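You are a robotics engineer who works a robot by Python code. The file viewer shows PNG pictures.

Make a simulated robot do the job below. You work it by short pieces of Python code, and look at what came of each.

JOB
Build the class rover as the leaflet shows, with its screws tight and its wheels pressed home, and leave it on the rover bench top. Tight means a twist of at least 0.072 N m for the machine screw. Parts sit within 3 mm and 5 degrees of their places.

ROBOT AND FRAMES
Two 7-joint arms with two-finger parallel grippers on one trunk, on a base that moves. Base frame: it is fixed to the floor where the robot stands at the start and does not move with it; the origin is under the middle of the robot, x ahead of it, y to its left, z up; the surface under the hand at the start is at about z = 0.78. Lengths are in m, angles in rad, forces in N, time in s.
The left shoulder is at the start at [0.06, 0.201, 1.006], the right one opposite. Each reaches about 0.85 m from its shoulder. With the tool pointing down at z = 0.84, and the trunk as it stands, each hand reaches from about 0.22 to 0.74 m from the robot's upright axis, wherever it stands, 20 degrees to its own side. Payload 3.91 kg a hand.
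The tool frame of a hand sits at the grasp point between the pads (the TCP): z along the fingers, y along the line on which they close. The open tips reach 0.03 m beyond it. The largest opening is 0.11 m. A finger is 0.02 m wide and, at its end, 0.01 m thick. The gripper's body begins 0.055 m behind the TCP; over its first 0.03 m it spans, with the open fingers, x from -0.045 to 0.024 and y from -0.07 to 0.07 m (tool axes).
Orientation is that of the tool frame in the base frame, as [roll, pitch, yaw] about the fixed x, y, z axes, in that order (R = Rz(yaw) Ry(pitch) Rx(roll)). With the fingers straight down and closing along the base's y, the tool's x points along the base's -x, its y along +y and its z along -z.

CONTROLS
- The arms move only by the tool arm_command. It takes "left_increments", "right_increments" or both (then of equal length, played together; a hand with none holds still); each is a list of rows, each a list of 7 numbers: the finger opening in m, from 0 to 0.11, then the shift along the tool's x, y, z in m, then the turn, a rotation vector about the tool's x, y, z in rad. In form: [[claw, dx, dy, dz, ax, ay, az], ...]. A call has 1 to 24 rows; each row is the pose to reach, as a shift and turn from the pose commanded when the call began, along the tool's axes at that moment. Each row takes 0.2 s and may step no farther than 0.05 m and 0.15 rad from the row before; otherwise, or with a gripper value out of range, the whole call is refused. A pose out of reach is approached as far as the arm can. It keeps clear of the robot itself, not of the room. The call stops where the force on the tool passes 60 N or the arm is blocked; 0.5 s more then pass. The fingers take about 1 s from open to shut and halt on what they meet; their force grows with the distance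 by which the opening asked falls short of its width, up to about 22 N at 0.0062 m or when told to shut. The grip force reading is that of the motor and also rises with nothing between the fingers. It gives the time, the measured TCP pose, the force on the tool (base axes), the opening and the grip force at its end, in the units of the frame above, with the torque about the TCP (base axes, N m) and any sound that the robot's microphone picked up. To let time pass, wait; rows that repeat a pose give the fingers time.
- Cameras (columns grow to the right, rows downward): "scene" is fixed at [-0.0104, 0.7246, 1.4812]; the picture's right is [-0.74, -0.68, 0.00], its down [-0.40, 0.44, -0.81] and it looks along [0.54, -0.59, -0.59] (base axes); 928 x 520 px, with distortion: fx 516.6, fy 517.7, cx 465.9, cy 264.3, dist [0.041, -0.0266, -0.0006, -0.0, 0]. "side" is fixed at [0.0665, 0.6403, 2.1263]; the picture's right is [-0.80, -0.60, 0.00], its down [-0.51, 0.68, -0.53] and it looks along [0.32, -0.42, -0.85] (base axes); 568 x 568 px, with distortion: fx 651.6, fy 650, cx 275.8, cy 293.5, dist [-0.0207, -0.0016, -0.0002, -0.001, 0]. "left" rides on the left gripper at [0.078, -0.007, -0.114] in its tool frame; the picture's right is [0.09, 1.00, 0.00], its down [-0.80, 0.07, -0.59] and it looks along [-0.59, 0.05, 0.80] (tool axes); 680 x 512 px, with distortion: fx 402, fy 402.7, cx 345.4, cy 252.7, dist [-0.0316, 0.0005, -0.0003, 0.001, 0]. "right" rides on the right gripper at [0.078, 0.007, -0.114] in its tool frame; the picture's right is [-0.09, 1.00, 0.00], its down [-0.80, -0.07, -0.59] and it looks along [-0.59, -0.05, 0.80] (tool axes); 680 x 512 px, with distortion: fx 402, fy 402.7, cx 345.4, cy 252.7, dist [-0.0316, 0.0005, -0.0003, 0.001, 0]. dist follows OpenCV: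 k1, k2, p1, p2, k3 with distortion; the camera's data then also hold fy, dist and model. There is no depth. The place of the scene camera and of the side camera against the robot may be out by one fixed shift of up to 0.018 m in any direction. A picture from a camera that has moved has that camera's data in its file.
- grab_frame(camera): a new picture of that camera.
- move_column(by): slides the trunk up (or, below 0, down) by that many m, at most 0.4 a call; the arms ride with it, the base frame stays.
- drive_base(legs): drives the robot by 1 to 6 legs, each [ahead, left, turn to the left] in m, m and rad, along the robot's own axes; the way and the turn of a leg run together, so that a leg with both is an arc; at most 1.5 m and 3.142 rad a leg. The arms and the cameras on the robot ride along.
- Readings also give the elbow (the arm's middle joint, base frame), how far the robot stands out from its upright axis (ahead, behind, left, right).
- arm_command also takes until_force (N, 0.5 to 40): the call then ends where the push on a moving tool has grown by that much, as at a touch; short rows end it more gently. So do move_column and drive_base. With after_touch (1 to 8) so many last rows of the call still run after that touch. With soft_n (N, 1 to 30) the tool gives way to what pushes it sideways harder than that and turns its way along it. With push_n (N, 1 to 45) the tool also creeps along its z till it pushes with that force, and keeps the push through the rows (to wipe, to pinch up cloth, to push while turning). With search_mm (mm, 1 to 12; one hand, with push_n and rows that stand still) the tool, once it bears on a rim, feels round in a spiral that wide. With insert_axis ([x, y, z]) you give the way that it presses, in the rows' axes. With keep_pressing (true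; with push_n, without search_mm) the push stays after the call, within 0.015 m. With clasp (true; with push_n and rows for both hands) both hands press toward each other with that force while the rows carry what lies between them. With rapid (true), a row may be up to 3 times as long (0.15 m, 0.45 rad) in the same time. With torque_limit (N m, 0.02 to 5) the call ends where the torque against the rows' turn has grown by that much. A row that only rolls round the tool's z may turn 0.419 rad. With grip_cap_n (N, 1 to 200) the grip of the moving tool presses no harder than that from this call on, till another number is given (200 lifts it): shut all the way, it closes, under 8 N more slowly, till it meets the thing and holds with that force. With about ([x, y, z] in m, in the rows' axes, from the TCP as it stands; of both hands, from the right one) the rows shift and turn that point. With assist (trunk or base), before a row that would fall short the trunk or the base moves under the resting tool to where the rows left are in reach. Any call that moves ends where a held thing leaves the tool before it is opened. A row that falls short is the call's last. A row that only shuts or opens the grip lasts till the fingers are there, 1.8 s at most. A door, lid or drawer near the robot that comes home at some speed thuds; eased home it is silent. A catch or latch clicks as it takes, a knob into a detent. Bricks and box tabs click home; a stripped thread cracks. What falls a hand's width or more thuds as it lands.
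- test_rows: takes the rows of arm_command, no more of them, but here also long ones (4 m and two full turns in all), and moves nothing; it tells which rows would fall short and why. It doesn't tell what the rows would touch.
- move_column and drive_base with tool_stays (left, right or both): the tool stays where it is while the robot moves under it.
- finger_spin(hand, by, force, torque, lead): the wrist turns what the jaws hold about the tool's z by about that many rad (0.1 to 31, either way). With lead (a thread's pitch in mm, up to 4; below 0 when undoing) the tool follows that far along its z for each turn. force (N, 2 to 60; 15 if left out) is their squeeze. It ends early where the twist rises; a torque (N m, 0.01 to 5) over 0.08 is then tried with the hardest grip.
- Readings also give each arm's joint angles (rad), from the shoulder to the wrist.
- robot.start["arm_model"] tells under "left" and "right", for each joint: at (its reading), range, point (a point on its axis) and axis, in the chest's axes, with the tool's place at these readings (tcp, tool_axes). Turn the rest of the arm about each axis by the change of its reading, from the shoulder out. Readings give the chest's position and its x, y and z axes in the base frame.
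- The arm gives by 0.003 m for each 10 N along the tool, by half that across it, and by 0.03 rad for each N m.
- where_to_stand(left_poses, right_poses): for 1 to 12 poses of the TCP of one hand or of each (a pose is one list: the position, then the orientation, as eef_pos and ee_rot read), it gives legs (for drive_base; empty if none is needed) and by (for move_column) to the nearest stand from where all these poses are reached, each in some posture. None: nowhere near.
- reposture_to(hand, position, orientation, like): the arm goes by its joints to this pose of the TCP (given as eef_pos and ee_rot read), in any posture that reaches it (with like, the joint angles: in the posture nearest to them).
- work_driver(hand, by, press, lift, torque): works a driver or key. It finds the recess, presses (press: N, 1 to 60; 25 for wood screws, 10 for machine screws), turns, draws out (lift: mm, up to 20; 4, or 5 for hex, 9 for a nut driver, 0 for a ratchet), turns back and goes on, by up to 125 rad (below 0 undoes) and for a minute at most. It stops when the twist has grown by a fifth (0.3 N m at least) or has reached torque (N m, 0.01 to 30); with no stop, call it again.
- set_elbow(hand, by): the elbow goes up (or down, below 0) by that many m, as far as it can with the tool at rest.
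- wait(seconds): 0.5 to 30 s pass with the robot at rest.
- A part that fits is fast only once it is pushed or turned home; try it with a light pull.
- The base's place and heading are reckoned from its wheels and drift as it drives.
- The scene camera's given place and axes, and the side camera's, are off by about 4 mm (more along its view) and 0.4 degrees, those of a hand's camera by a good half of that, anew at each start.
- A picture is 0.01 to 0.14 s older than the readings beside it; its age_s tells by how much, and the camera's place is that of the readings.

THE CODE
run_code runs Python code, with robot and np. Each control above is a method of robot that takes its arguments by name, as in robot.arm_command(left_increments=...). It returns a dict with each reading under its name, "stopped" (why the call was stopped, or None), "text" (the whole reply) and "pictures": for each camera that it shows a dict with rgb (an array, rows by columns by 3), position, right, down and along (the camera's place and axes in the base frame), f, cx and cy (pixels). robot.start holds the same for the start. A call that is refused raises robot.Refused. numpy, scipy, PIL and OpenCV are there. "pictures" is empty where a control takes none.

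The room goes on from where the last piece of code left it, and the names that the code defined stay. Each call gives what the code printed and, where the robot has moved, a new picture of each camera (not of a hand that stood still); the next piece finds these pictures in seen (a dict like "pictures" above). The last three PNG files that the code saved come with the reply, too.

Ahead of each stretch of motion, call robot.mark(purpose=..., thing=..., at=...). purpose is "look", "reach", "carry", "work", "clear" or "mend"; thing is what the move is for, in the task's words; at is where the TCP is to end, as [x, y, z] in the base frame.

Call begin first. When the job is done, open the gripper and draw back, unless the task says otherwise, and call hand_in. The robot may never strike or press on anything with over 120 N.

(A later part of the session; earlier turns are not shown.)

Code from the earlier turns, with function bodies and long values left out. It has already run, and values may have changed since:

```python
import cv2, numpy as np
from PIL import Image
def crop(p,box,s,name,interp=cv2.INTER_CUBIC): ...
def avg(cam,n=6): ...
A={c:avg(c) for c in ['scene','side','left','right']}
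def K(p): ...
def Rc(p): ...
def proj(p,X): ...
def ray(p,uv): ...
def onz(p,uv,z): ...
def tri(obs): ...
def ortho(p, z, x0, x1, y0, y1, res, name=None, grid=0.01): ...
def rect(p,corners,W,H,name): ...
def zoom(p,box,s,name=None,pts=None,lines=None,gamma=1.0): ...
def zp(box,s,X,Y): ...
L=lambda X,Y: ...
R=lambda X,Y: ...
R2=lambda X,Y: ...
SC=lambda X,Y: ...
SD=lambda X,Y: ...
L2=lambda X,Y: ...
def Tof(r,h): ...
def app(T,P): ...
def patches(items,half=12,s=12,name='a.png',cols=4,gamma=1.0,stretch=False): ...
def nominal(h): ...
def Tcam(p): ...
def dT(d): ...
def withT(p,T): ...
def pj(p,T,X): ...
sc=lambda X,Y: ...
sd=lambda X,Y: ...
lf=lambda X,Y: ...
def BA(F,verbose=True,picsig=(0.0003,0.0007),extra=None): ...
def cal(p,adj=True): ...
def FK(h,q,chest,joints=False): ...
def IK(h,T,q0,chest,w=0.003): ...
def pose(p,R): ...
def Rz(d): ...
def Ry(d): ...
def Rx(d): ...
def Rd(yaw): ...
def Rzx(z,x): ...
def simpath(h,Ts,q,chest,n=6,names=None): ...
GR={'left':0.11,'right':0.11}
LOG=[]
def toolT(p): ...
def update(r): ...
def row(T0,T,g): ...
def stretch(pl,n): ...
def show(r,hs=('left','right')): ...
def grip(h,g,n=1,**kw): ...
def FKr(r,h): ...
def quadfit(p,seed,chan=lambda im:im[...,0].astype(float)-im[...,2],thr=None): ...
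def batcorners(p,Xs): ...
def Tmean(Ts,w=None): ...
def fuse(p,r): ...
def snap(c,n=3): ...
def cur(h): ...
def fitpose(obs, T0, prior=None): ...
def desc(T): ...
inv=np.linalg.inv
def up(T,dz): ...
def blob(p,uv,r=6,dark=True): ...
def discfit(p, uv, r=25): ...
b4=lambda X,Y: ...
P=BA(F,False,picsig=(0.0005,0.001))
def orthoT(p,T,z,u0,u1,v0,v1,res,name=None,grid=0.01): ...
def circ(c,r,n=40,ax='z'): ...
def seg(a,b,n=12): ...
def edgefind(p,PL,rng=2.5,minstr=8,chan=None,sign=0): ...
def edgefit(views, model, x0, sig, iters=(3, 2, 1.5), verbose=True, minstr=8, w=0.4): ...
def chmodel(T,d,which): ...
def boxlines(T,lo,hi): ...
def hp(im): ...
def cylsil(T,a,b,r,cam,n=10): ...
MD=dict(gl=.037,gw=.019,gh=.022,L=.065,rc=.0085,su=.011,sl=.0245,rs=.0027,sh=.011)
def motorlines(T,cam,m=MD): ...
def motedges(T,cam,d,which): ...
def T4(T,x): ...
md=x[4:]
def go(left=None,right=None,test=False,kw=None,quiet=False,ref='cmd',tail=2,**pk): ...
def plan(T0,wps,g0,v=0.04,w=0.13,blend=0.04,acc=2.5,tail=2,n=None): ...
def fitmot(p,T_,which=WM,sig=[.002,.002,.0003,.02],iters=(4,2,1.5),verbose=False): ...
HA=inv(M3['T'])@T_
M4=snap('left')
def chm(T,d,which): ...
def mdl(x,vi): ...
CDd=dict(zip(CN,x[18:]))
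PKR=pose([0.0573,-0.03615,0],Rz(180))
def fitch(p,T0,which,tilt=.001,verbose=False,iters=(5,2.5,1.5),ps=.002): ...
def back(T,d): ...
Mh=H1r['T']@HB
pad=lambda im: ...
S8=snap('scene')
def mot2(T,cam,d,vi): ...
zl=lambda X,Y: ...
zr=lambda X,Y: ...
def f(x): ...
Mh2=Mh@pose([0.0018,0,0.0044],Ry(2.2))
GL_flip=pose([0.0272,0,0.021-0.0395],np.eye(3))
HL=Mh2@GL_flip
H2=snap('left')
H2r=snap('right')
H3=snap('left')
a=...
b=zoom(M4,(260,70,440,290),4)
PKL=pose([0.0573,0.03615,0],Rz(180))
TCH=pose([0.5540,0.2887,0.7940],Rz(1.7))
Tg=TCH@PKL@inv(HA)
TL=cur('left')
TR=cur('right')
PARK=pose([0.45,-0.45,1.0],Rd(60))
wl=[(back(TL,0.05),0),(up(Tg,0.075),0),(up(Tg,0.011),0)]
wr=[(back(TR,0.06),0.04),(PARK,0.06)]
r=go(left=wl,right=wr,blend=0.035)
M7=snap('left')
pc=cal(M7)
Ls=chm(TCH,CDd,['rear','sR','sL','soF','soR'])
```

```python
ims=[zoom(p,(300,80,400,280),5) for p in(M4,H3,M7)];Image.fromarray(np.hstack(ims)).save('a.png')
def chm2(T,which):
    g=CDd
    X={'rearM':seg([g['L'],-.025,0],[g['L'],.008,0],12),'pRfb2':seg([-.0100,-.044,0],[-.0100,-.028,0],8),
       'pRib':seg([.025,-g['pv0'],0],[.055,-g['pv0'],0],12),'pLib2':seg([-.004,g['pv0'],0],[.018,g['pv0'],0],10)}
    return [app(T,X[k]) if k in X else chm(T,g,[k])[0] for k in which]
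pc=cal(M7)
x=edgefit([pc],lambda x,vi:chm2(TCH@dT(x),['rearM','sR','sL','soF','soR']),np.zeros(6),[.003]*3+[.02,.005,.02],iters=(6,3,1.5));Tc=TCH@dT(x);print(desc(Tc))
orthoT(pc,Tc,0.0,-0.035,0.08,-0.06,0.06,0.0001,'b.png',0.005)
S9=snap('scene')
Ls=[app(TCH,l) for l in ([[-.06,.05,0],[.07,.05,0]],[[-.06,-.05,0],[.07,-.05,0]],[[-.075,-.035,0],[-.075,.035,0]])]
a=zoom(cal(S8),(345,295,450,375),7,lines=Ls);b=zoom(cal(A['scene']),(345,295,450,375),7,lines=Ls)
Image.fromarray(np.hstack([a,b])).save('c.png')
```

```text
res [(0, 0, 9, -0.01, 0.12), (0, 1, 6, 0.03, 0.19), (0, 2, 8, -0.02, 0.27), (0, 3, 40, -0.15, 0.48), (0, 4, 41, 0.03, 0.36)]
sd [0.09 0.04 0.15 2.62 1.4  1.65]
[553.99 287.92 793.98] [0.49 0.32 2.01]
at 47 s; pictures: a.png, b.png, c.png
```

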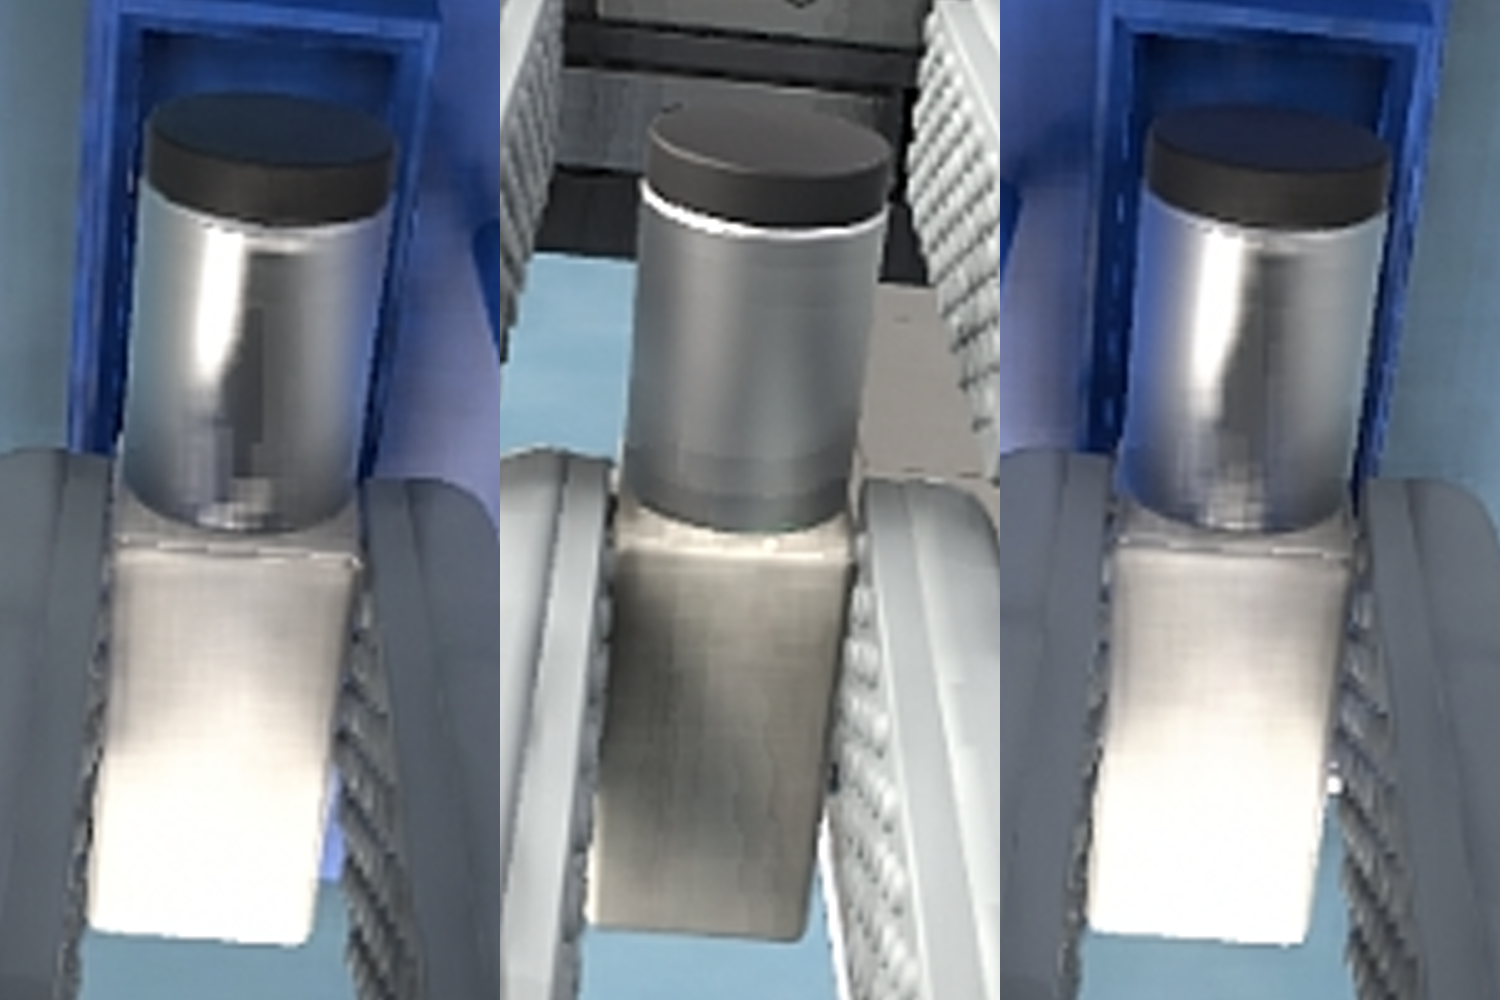

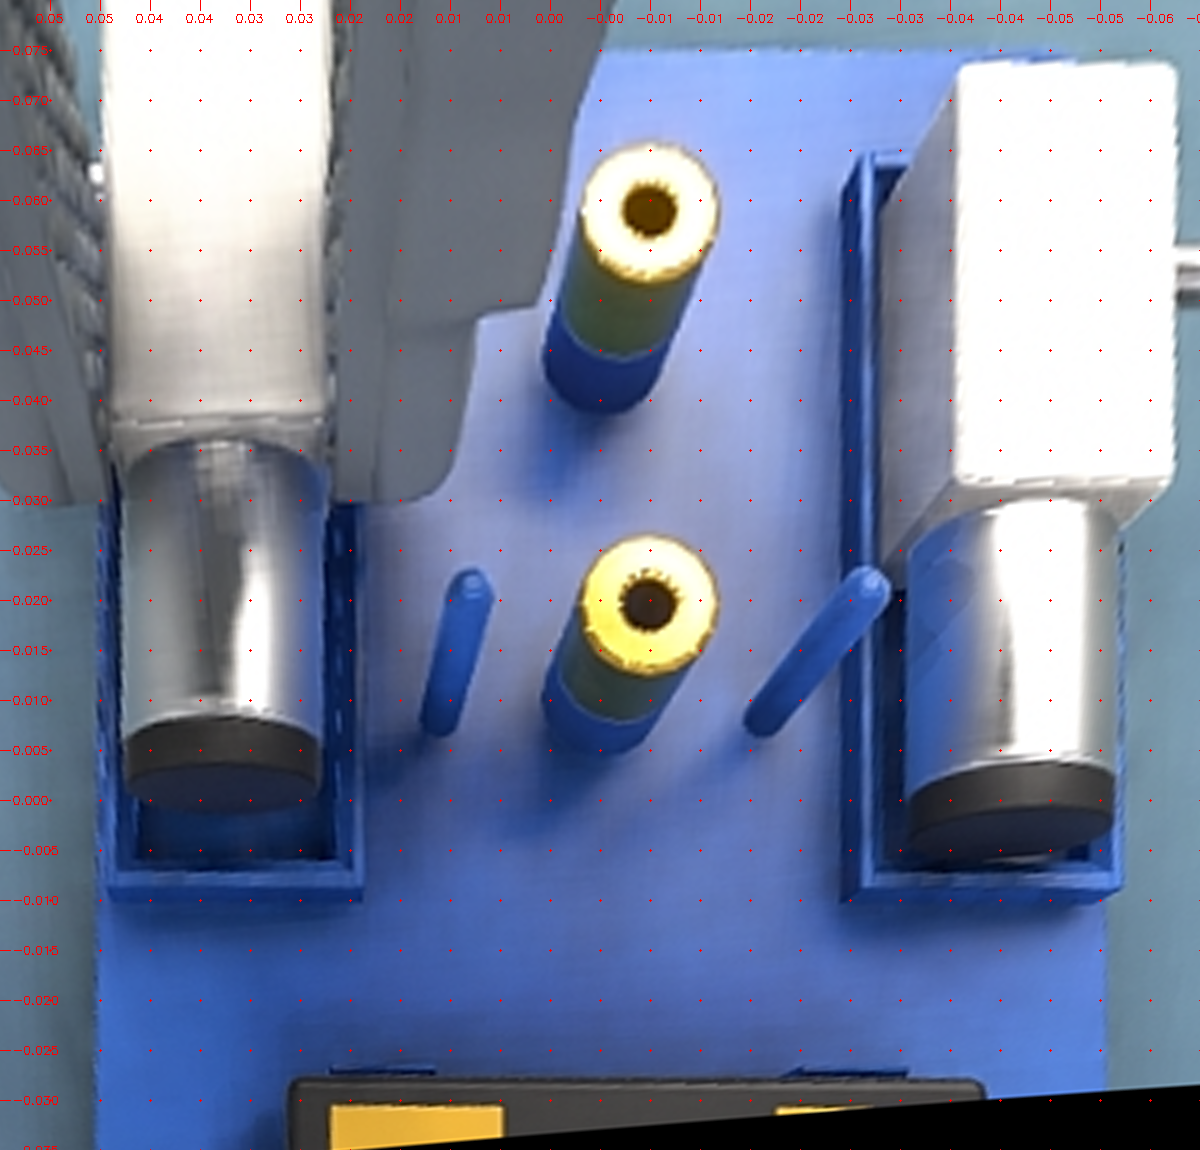

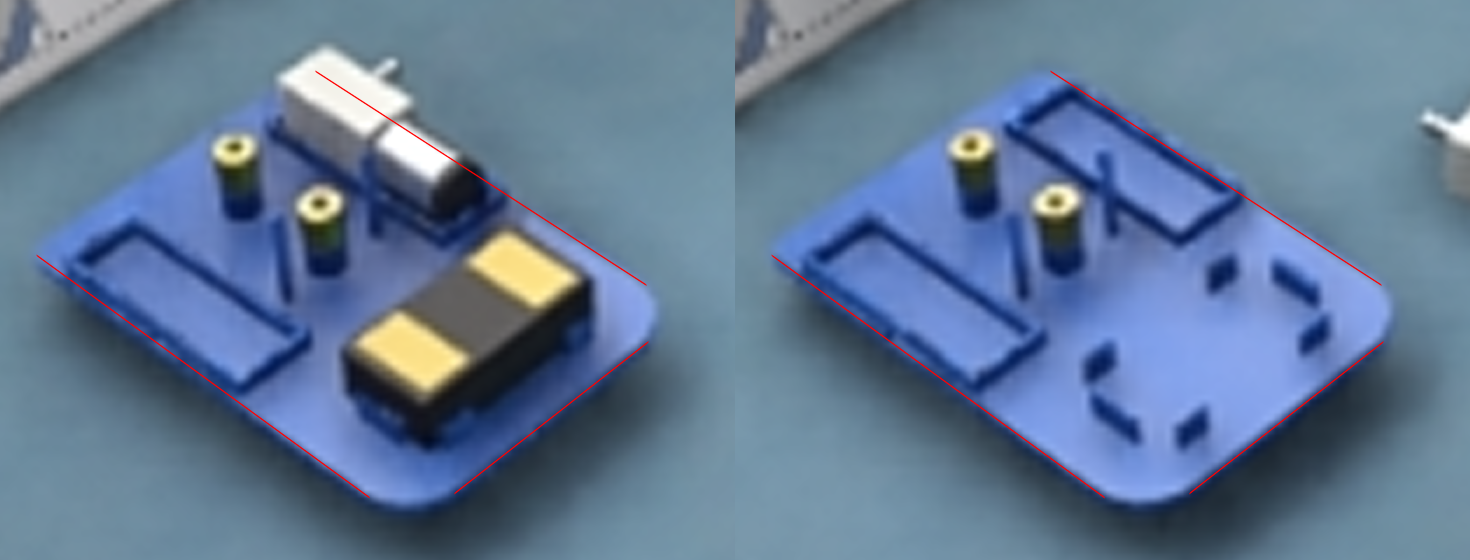

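```python
Tm=fitmot(M7,M7['T']@HA,['rear','capin','capbot','cap'],sig=[.001,.001,.0005,.01],iters=(3,1.5),verbose=True)
print('motor in chassis',desc(inv(Tc)@Tm),'in tool',desc(inv(M7['T'])@Tm))
rel=inv(Tc)@Tm
dl=Tc[:3,:3]@np.array([0.0573-rel[0,3],0.03615-rel[1,3],0]);print(dl)
assert np.linalg.norm(dl)<0.0025
T0=cur('left');T1=T0.copy();T1[:2,3]+=dl[:2]
rows=[row(T0,up(T1,-z),0) for z in [.002,.004,.006,.008,.0095,.011,.0125,.014,.0155]]
r=update(robot.arm_command(left_increments=rows,until_force=8));show(r,['left'])
M8=snap('left');pc=cal(M8)
x=edgefit([pc],lambda x,vi:chm2(Tc@dT(x),['rearM','sR','sL','soF','soR']),np.zeros(6),[.003]*3+[.02,.005,.02],iters=(6,3,1.5));Tc8=Tc@dT(x);print(desc(Tc8))
Tm=fitmot(M8,M8['T']@HA,['rear','capin','capbot','cap'],sig=[.001,.001,.0005,.01],iters=(3,1.5))
print('motor in chassis',desc(inv(Tc8)@Tm),'in tool',desc(inv(M8['T'])@Tm))
zoom(pc,(70,0,470,310),3,'a.png');
```

```text
res [(0, 0, 8, -0.08, 0.2), (0, 1, 14, -0.6, 0.14), (0, 2, 13, 0.93, 0.48), (0, 3, 1, 0.61, 0.0), (0, 4, 4, -0.18, 0.2)]
sd [0.15 0.46 0.25 7.18]
motor in chassis [58.74 36.72  8.58] [  0.85   0.43 179.82] in tool [-28.63  -0.35  41.62] [180.     0.     0.16]
[-0.0014 -0.0006  0.    ]
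t 48.2 stopped: stopped in row 5 (left hand): the force on the tool changed by as much as was asked; the commanded pose now lies on the row's line, as far along as the tool got
  left [0.5818, 0.3258, 0.8401] [-3.136, 0.011, -3.107] F [0.9, -1.1, -1.0] M [0.0, -0.03, -0.02] w 0.0178 22.3 q [0.18, 0.84, -0.03, 1.21, -0.37, 1.04, 0.01]
   > left joints allow a turn about the tool's z of: [3.316, -3.665]
   > stopped in row 5 (left hand): the force on the tool changed by as much as was asked; the commanded pose now lies on the row's line, as far along as the tool got
res [(0, 0, 9, -0.04, 0.18), (0, 1, 6, 0.02, 0.3), (0, 2, 8, -0.05, 0.36), (0, 3, 39, -0.26, 0.35), (0, 4, 41, 0.02, 0.19)]
sd [0.09 0.05 0.15 2.67 1.38 1.62]
[554.11 287.69 793.03] [0.45 0.41 2.03]
motor in chassis [59.08 36.59  6.32] [   0.72    1.02 -179.99] in tool [-29.1   -0.16  41.88] [180.     0.     0.02]
at 48 s; pictures: scene, side, a.png
```

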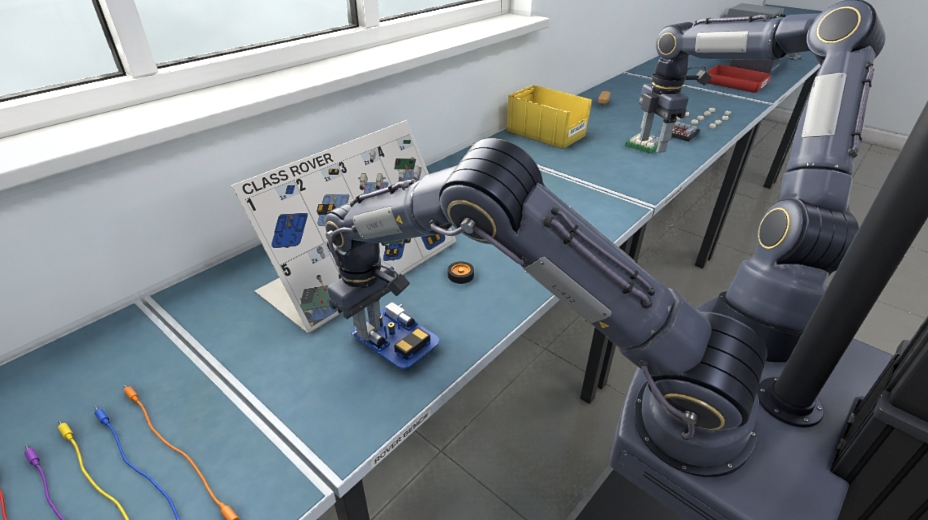

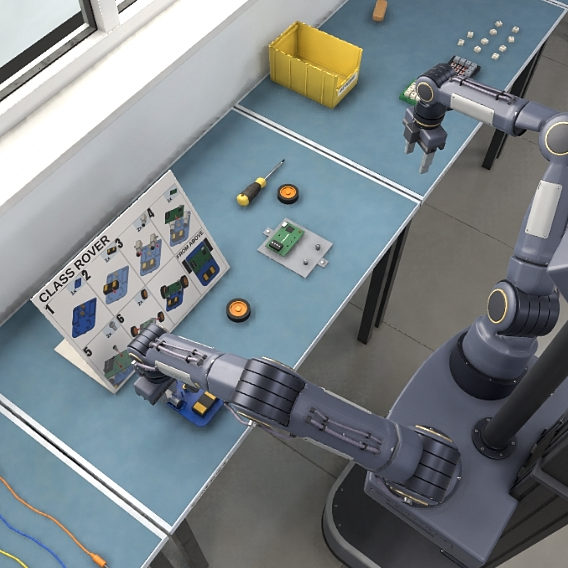

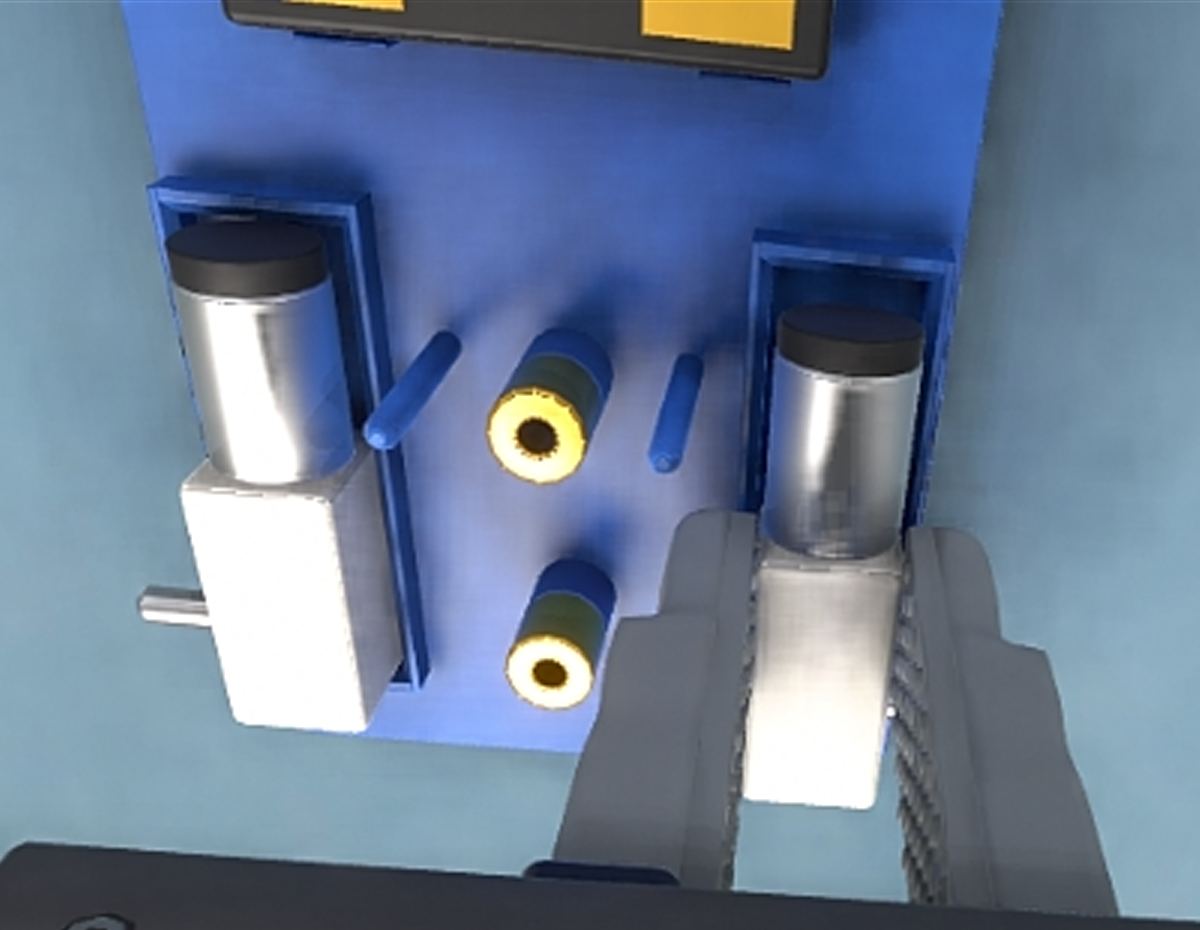

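```python
def fitmot6(p,T_,which,sig=[.001,.001,.001,1e-4,.03,.01]):
    pc=cal(p);x=edgefit([pc],lambda x,vi:motedges(T_@dT(x),pc['position'],md,which),np.zeros(6),sig,iters=(3,1.5,1.5));return T_@dT(x)
for p,Tcc in((M4,None),(M7,Tc),(M8,Tc8)):
    Tm=fitmot6(p,p['T']@HA,['rear','capin','capbot','cap','sp','sm']);print('in tool',desc(inv(p['T'])@Tm))
    if Tcc is not None:
        Tl=pose(Tcc[:3,3],Rz(2.02));print('in chassis',desc(inv(Tl)@Tm),app(inv(Tl)@Tm,[[0,0,0],[.0365,0,0],[.0636,0,.002]])*1000)
print(desc(M7['T']),desc(M8['T']),desc(FKr(LOG[-2],'left')),desc(FKr(LOG[-1],'left')))
```

```text
res [(0, 0, 8, -0.02, 0.14), (0, 1, 14, -0.03, 0.28), (0, 2, 14, 0.02, 0.22), (0, 3, 5, 0.27, 0.29), (0, 4, 5, -0.15, 0.05), (0, 5, 4, -0.04, 0.11), (0, 6, 4, -0.45, 0.11)]
sd [0.12 0.07 0.17 0.1  3.47 1.47]
in tool [-27.9   -0.05  40.64] [-180.     -0.15   -0.16]
res [(0, 0, 8, 0.02, 0.12), (0, 1, 14, -0.08, 0.09), (0, 2, 13, 0.11, 0.18), (0, 3, 5, 0.27, 0.24), (0, 4, 5, -0.22, 0.16), (0, 5, 4, 0.86, 0.1), (0, 6, 4, -0.79, 0.08)]
sd [0.13 0.07 0.17 0.1  3.5  1.82]
in tool [-29.71  -0.16  42.12] [-180.     -1.68    0.14]
in chassis [59.88 36.82  8.07] [  0.36   1.79 179.84] [[59.8763 36.8222  8.0652]
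 [23.3943 36.9217  6.9237]
 [-3.7548 37.0083  8.0752]]
res [(0, 0, 8, 0.02, 0.21), (0, 1, 14, -0.08, 0.15), (0, 2, 14, 0.1, 0.17), (0, 3, 5, 0.25, 0.29), (0, 4, 5, -0.16, 0.07), (0, 5, 4, 0.95, 0.11), (0, 6, 4, -0.98, 0.11)]
sd [0.12 0.07 0.18 0.1  3.62 1.9 ]
in tool [-30.    -0.1   41.81] [-180.     -2.45    0.1 ]
in chassis [60.02 36.61  6.27] [  0.27   3.06 179.95] [[60.0239 36.6114  6.2661]
 [23.5758 36.6457  4.3194]
 [-3.5922 36.6806  4.8712]]
[582.73 326.22 844.11] [-179.64    0.11 -178.01] [582.38 325.6  840.78] [-179.73    0.6  -177.94] [580.4  327.4  845.25] [-179.71    0.2  -177.99] [580.3  326.88 842.98] [-179.74    0.71 -178.01]
at 48 s; pictures: none, as the robot has not moved
```

```python
Hin=inv(M8['T'])@Tm
Hin=Hin@pose([0.0002,0,0.0002],Ry(-0.3))
Tl=pose(Tc8[:3,3],Rz(2.02))
Tg=Tl@PKL@inv(Hin);T0=cur('left');print(desc(inv(T0)@Tg))
robot.mark(purpose='mend',thing='second motor',at=Tg[:3,3].tolist())
rows=[row(T0,Tmean([up(T0,0.001),up(Tg,0.007)]),0)]+[row(T0,up(Tg,z),0) for z in [.007,.006,.0045,.003,.0015,0,-.0015,-.003,-.0045]]
r=update(robot.arm_command(left_increments=rows,until_force=9));show(r,['left'])
M9=snap('left');pc=cal(M9)
x=edgefit([pc],lambda x,vi:chm2(Tc@dT(x),['rearM','sR','sL','soF','soR']),np.zeros(6),[.003]*3+[.02,.005,.02],iters=(6,3,1.5));Tc9=Tc@dT(x);print(desc(Tc9))
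Tm=fitmot6(M9,M9['T']@Hin,['rear','capin','capbot','cap','sp','sm'])
print('motor in chassis',desc(inv(Tc9)@Tm),'in tool',desc(inv(M9['T'])@Tm))
zoom(pc,(70,0,470,310),3,'a.png');
```

```text
[ 0.55 -0.67  5.05] [-0.27  2.76 -0.08]
t 50.8 stopped: stopped in row 10 (left hand): the force on the tool changed by as much as was asked; the commanded pose now lies on the row's line, as far along as the tool got
  left [0.5801, 0.3257, 0.8372] [3.14, -0.047, -3.105] F [1.2, 0.0, 2.9] M [-0.02, -0.01, -0.01] w 0.0178 22.2 q [0.18, 0.87, -0.03, 1.16, -0.36, 1.11, 0.01]
   > left joints allow a turn about the tool's z of: [3.316, -3.665]
   > stopped in row 10 (left hand): the force on the tool changed by as much as was asked; the commanded pose now lies on the row's line, as far along as the tool got
res [(0, 0, 8, -0.09, 0.11), (0, 1, 8, 0.02, 0.15), (0, 2, 9, 0.03, 0.22), (0, 3, 41, -0.2, 0.55), (0, 4, 40, 0.16, 0.34)]
sd [0.08 0.04 0.13 2.73 1.38 1.75]
[553.18 288.09 794.1 ] [0.52 0.22 2.31]
res [(0, 0, 8, -0.11, 0.23), (0, 1, 14, 0.02, 0.14), (0, 2, 10, -0.24, 0.53), (0, 3, 5, 0.63, 0.27), (0, 4, 5, -0.53, 0.05), (0, 5, 3, 0.01, 0.42), (0, 6, 4, 0.16, 0.38)]
sd [0.16 0.11 0.21 0.1  3.95 1.96]
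motor in chassis [54.4  35.58  2.14] [  0.48  -2.93 179.77] in tool [-27.4   -0.2   39.99] [-180.      0.46    0.  ]
at 51 s; pictures: scene, left, side, a.png
```

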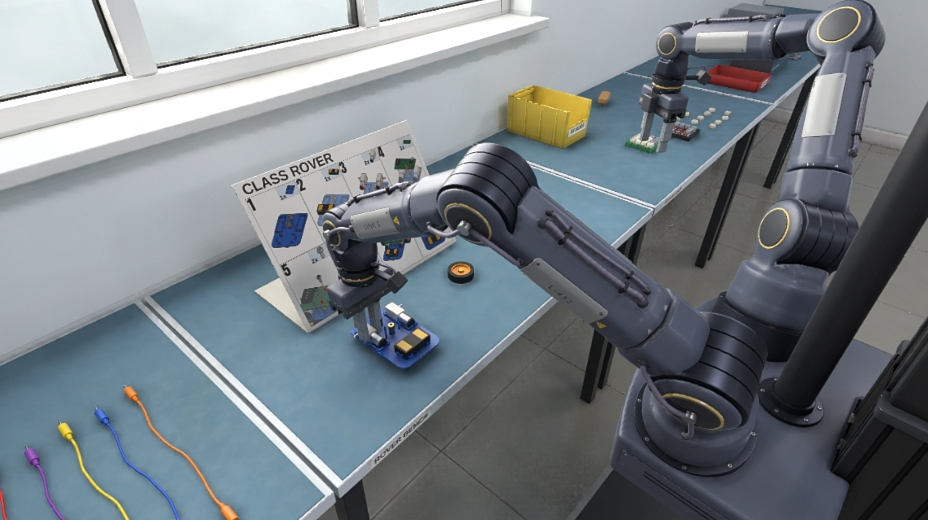

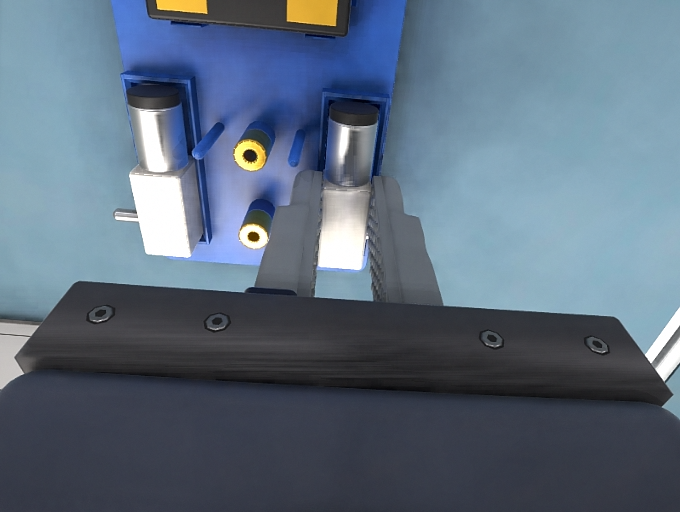

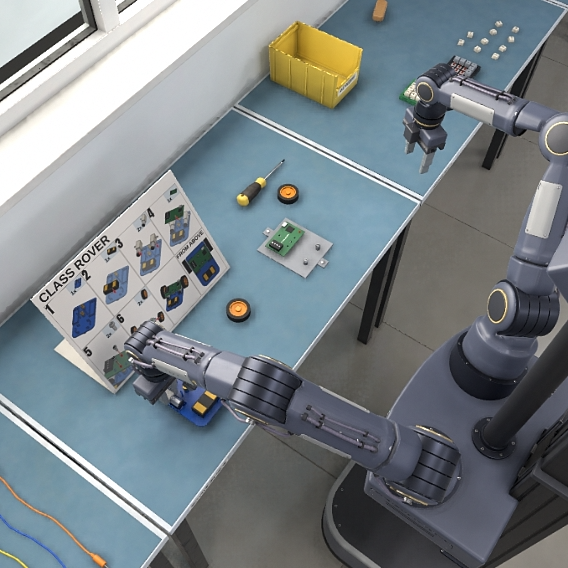

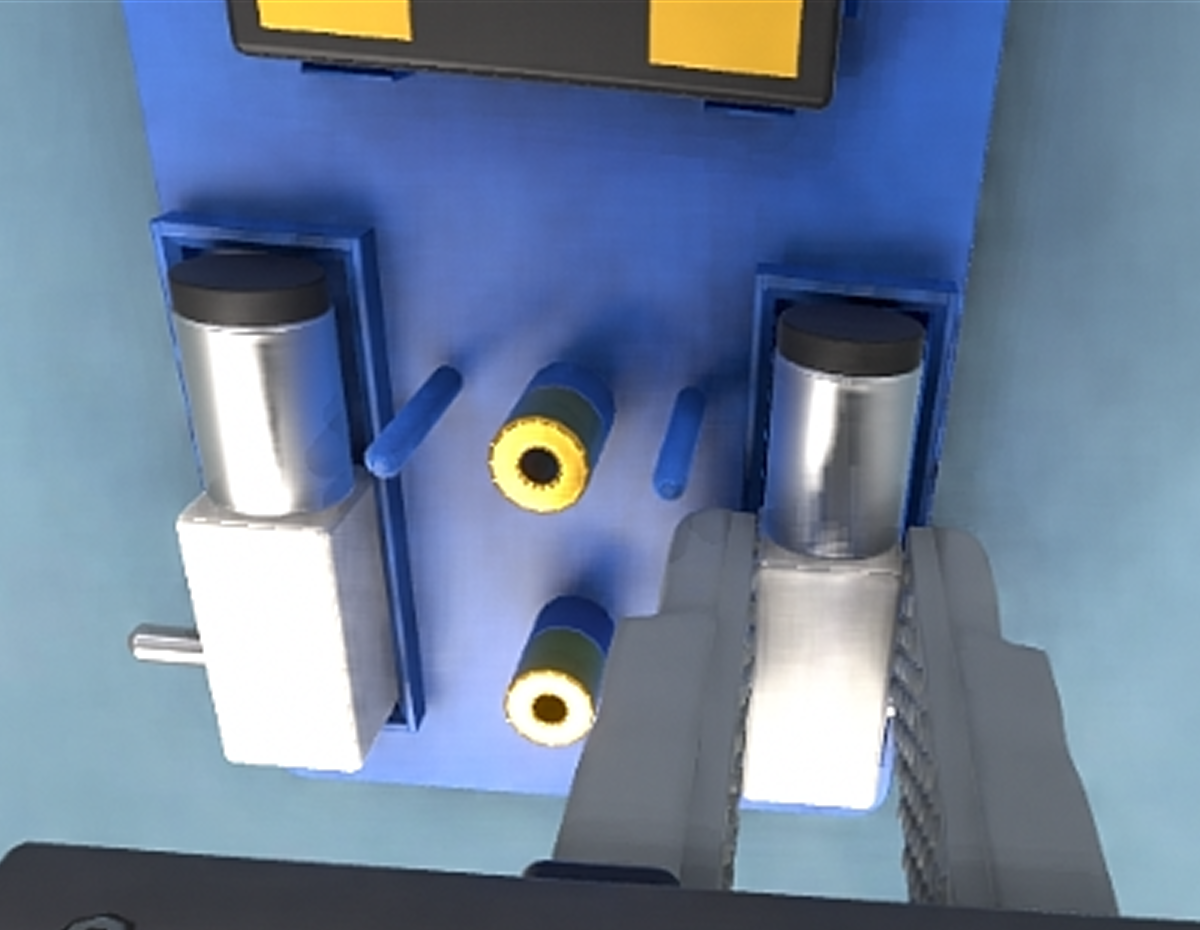

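```python
rel=inv(Tc9)@M9['T']@Hin;print(desc(rel))
assert abs(rel[2,3])<0.002 and abs(rel[0,3]-0.0573)<0.0015
T0=cur('left')
robot.mark(purpose='clear',thing='second motor',at=up(T0,0.08)[:3,3].tolist())
r=grip('left',0.027)
T0=cur('left')
r=go(left=[(up(T0,0.03),0.027),(pose([T0[0,3]-0.02,T0[1,3]-0.02,0.93],Rd(2)),0.07)],blend=0.02)
M10=snap('left');pc=cal(M10)
x=edgefit([pc],lambda x,vi:chm2(Tc9@dT(x),['rearM','sR','sL','soF','soR']),np.zeros(6),[.003]*3+[.005,.005,.02],iters=(5,3,1.5));TCH=Tc9@dT(x);print(desc(TCH))
mm=dict(MD,gh=.0215,sh=.01075,gl=.0365,L=.0636)
zoom(pc,(170,0,450,220),5,'a.png',lines=motorlines(TCH@PKR,pc['position'],mm)+motorlines(TCH@PKL@pose([0,0,.0215],Rx(180)),pc['position'],mm));
S10=snap('scene');zoom(S10,(345,295,450,375),12,'b.png');
```

```text
[56.73 35.66  0.41] [  0.48  -0.32 179.7 ]
t 51.5 stopped: None
  left [0.5815, 0.3253, 0.837] [3.14, -0.049, -3.105] F [-0.4, -0.3, -0.3] M [-0.03, 0.01, -0.02] w 0.0268 0.1 q [0.18, 0.88, -0.04, 1.16, -0.36, 1.11, 0.01]
   > left joints allow a turn about the tool's z of: [3.316, -3.665]
t 53.1 stopped: None
  left [0.5615, 0.3045, 0.9302] [-3.142, 0.003, -3.104] F [-0.5, 0.3, 0.5] M [0.04, -0.03, 0.02] w 0.0697 0.0 q [0.09, 0.66, -0.03, 1.26, -0.36, 1.19, 0.05]
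   > left joints allow a turn about the tool's z of: [3.316, -3.665]
  err mm [-0.01 -0.43  0.06] deg [ 0.03 -0.2   0.13] fk [-2.73  2.21  3.11]
res [(0, 0, 12, -0.04, 0.19), (0, 1, 10, -0.05, 0.19), (0, 2, 10, 0.09, 0.17), (0, 3, 41, 0.19, 0.18), (0, 4, 41, 0.01, 0.15)]
sd [0.13 0.05 0.26 3.85 2.04 2.11]
[554.78 287.08 791.43] [ 0.31 -0.03  2.06]
at 53 s; pictures: scene, left, side, a.png, b.png
```

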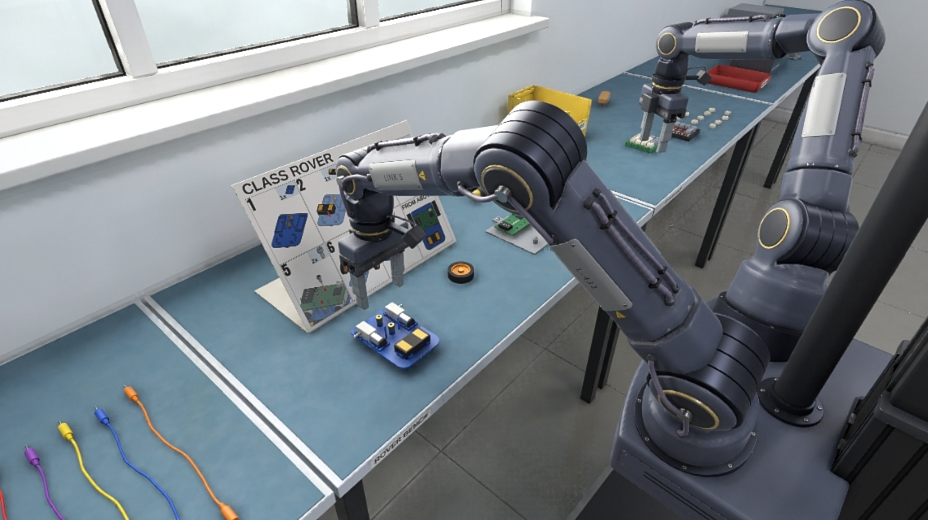

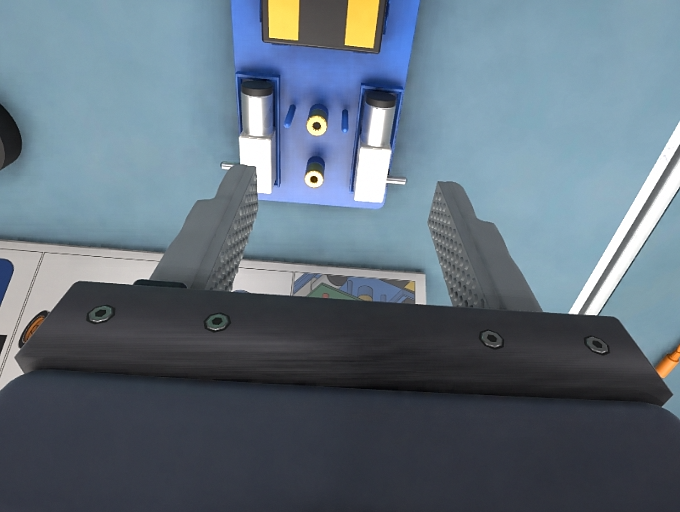

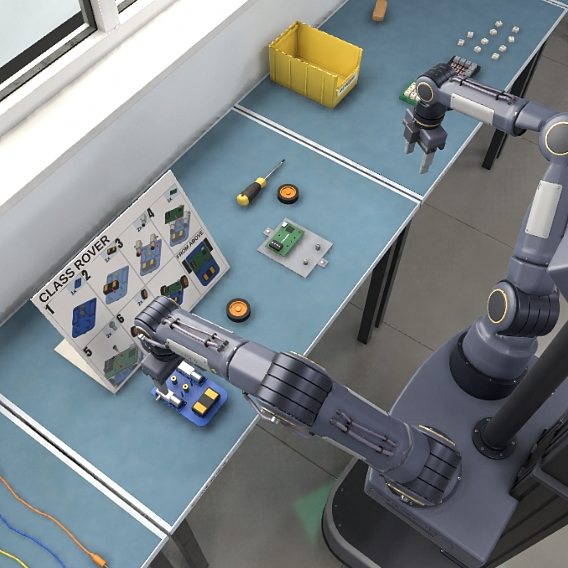

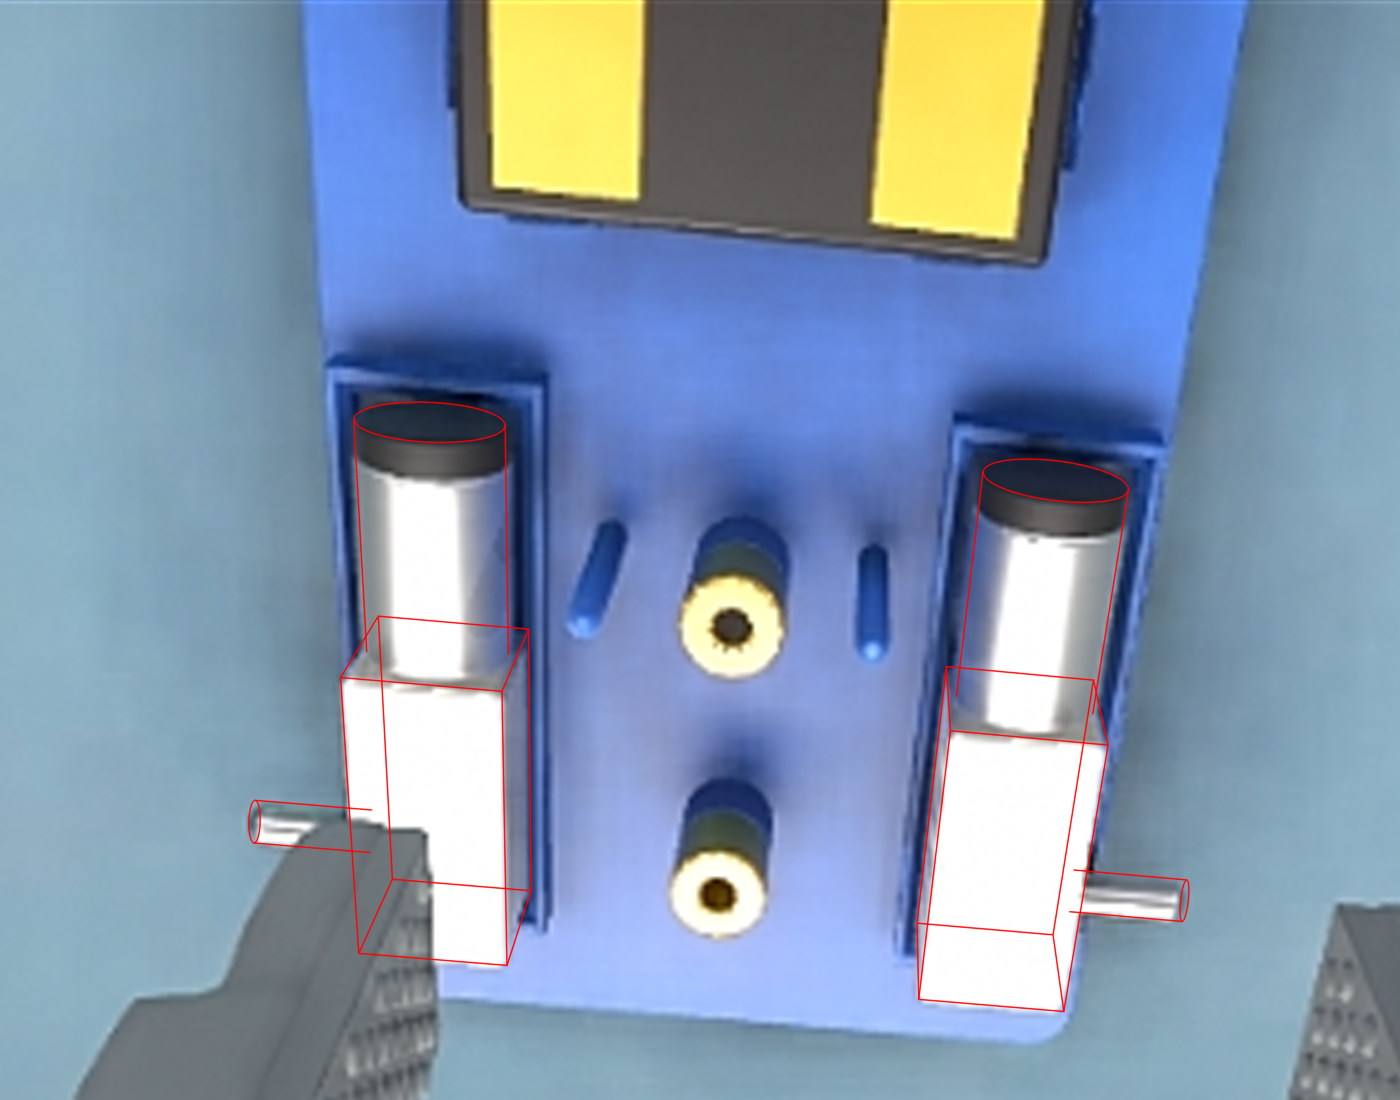

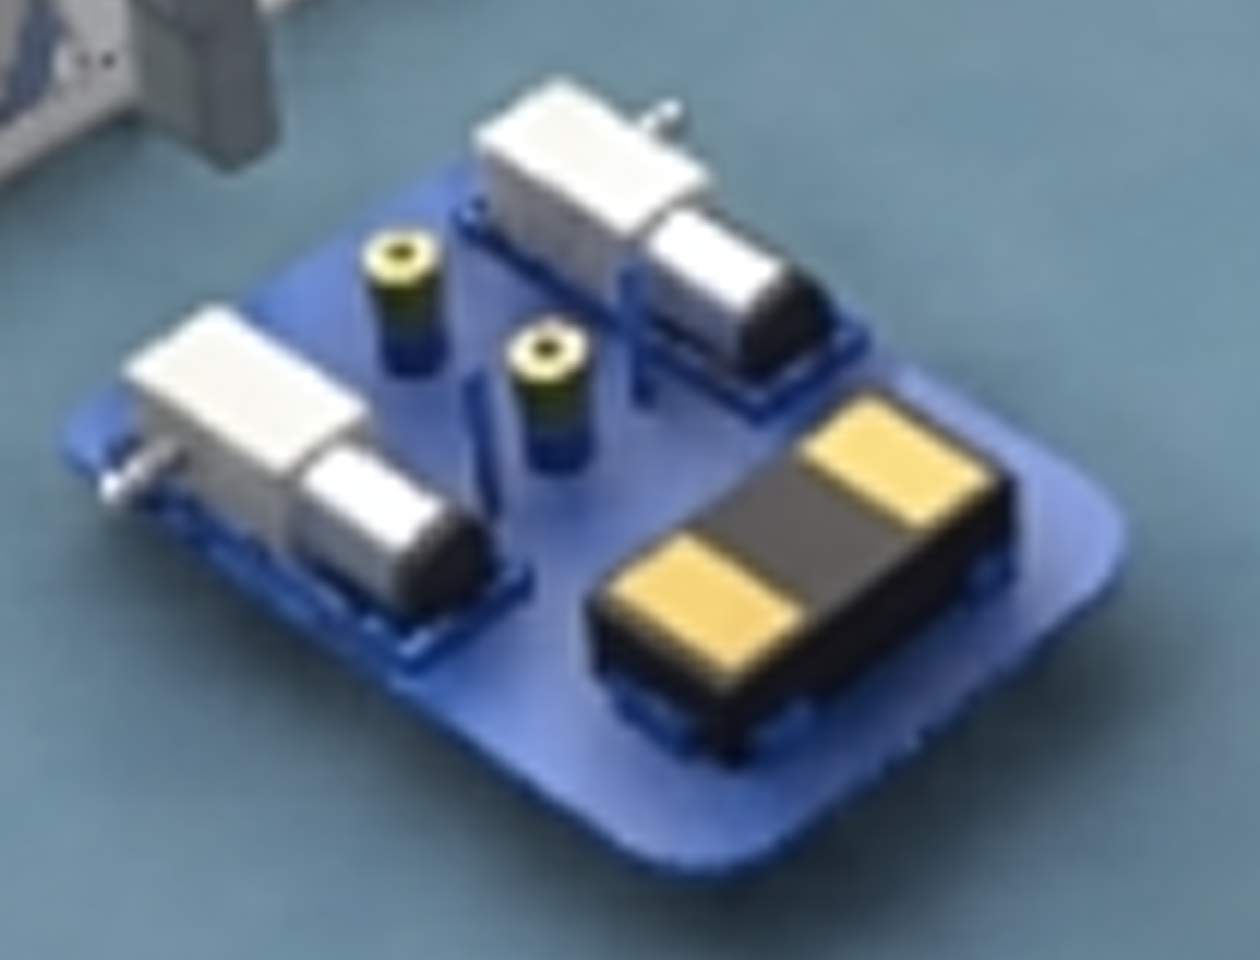

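```python
print(P['h1'],P['h2'],P['brd1'],P['brd2'],P['scr'],P['scr2'],P['hub'],P['hub2'])
bc=(P['h1']+P['h2'])/2
Tw=pose([bc[0]-0.16,bc[1],0.89],Rd(91.6))
go(left=[(Tw,0.075)],test=True)
robot.mark(purpose='reach',thing='board',at=[bc[0],bc[1],0.817])
r=go(left=[(Tw,0.075)])
Q0=snap('left')
r=update(robot.drive_base(legs=[[0.16,0,0]]));show(r);print(r['robot x, y, heading'])
Q1=snap('left');Q1r=snap('right')
pts=[P[k] for k in['h1','h2','brd1','brd2','p1','scr','scr2','bolt','bolt2','rack1','rack2','rack3']]
zoom(cal(Q1),(150,20,600,320),3,'a.png',pts=pts);
```

```text
[ 0.6245 -0.1807  0.7911] [ 0.6589 -0.1797  0.7908] [ 0.6114 -0.1331  0.7904] [ 0.6692 -0.1315  0.7902] [ 0.5583 -0.1547  0.7973] [ 0.5613 -0.2112  0.7953] [0.6056 0.0564 0.7935] [ 0.7265 -0.3087  0.7903]
17 every row is in reach
t 57.1 stopped: None
  left [0.4781, -0.1804, 0.8902] [3.137, -0.001, -1.545] F [0.3, 0.4, 0.0] M [0.01, 0.02, -0.03] w 0.0746 0.2 q [-0.87, 1.19, -0.26, 0.99, -0.02, 1.21, 2.34]
   > left joints allow a turn about the tool's z of: [5.76, -0.873]
  err mm [-3.54 -0.12  0.15] deg [-0.05  0.25 -0.14] fk [-4.48 -0.7   2.72]
t 58.3 stopped: None
  left [0.6386, -0.1784, 0.889] [3.135, -0.003, -1.549] F [0.6, -0.1, -0.6] M [0.0, 0.02, 0.02] w 0.0746 0.0 q [-0.87, 1.18, -0.26, 1.0, -0.02, 1.21, 2.34]
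  right [0.6102, -0.4509, 0.9981] [3.136, 0.006, -2.091] F [0.4, 0.1, -0.8] M [-0.02, 0.07, -0.03] w 0.0598 0.0 q [0.83, 0.38, 0.6, 1.38, -0.56, 1.37, -1.23]
[0.1599, 0.0008, 0.0]
at 58 s; pictures: scene, right, left, side, a.png
```

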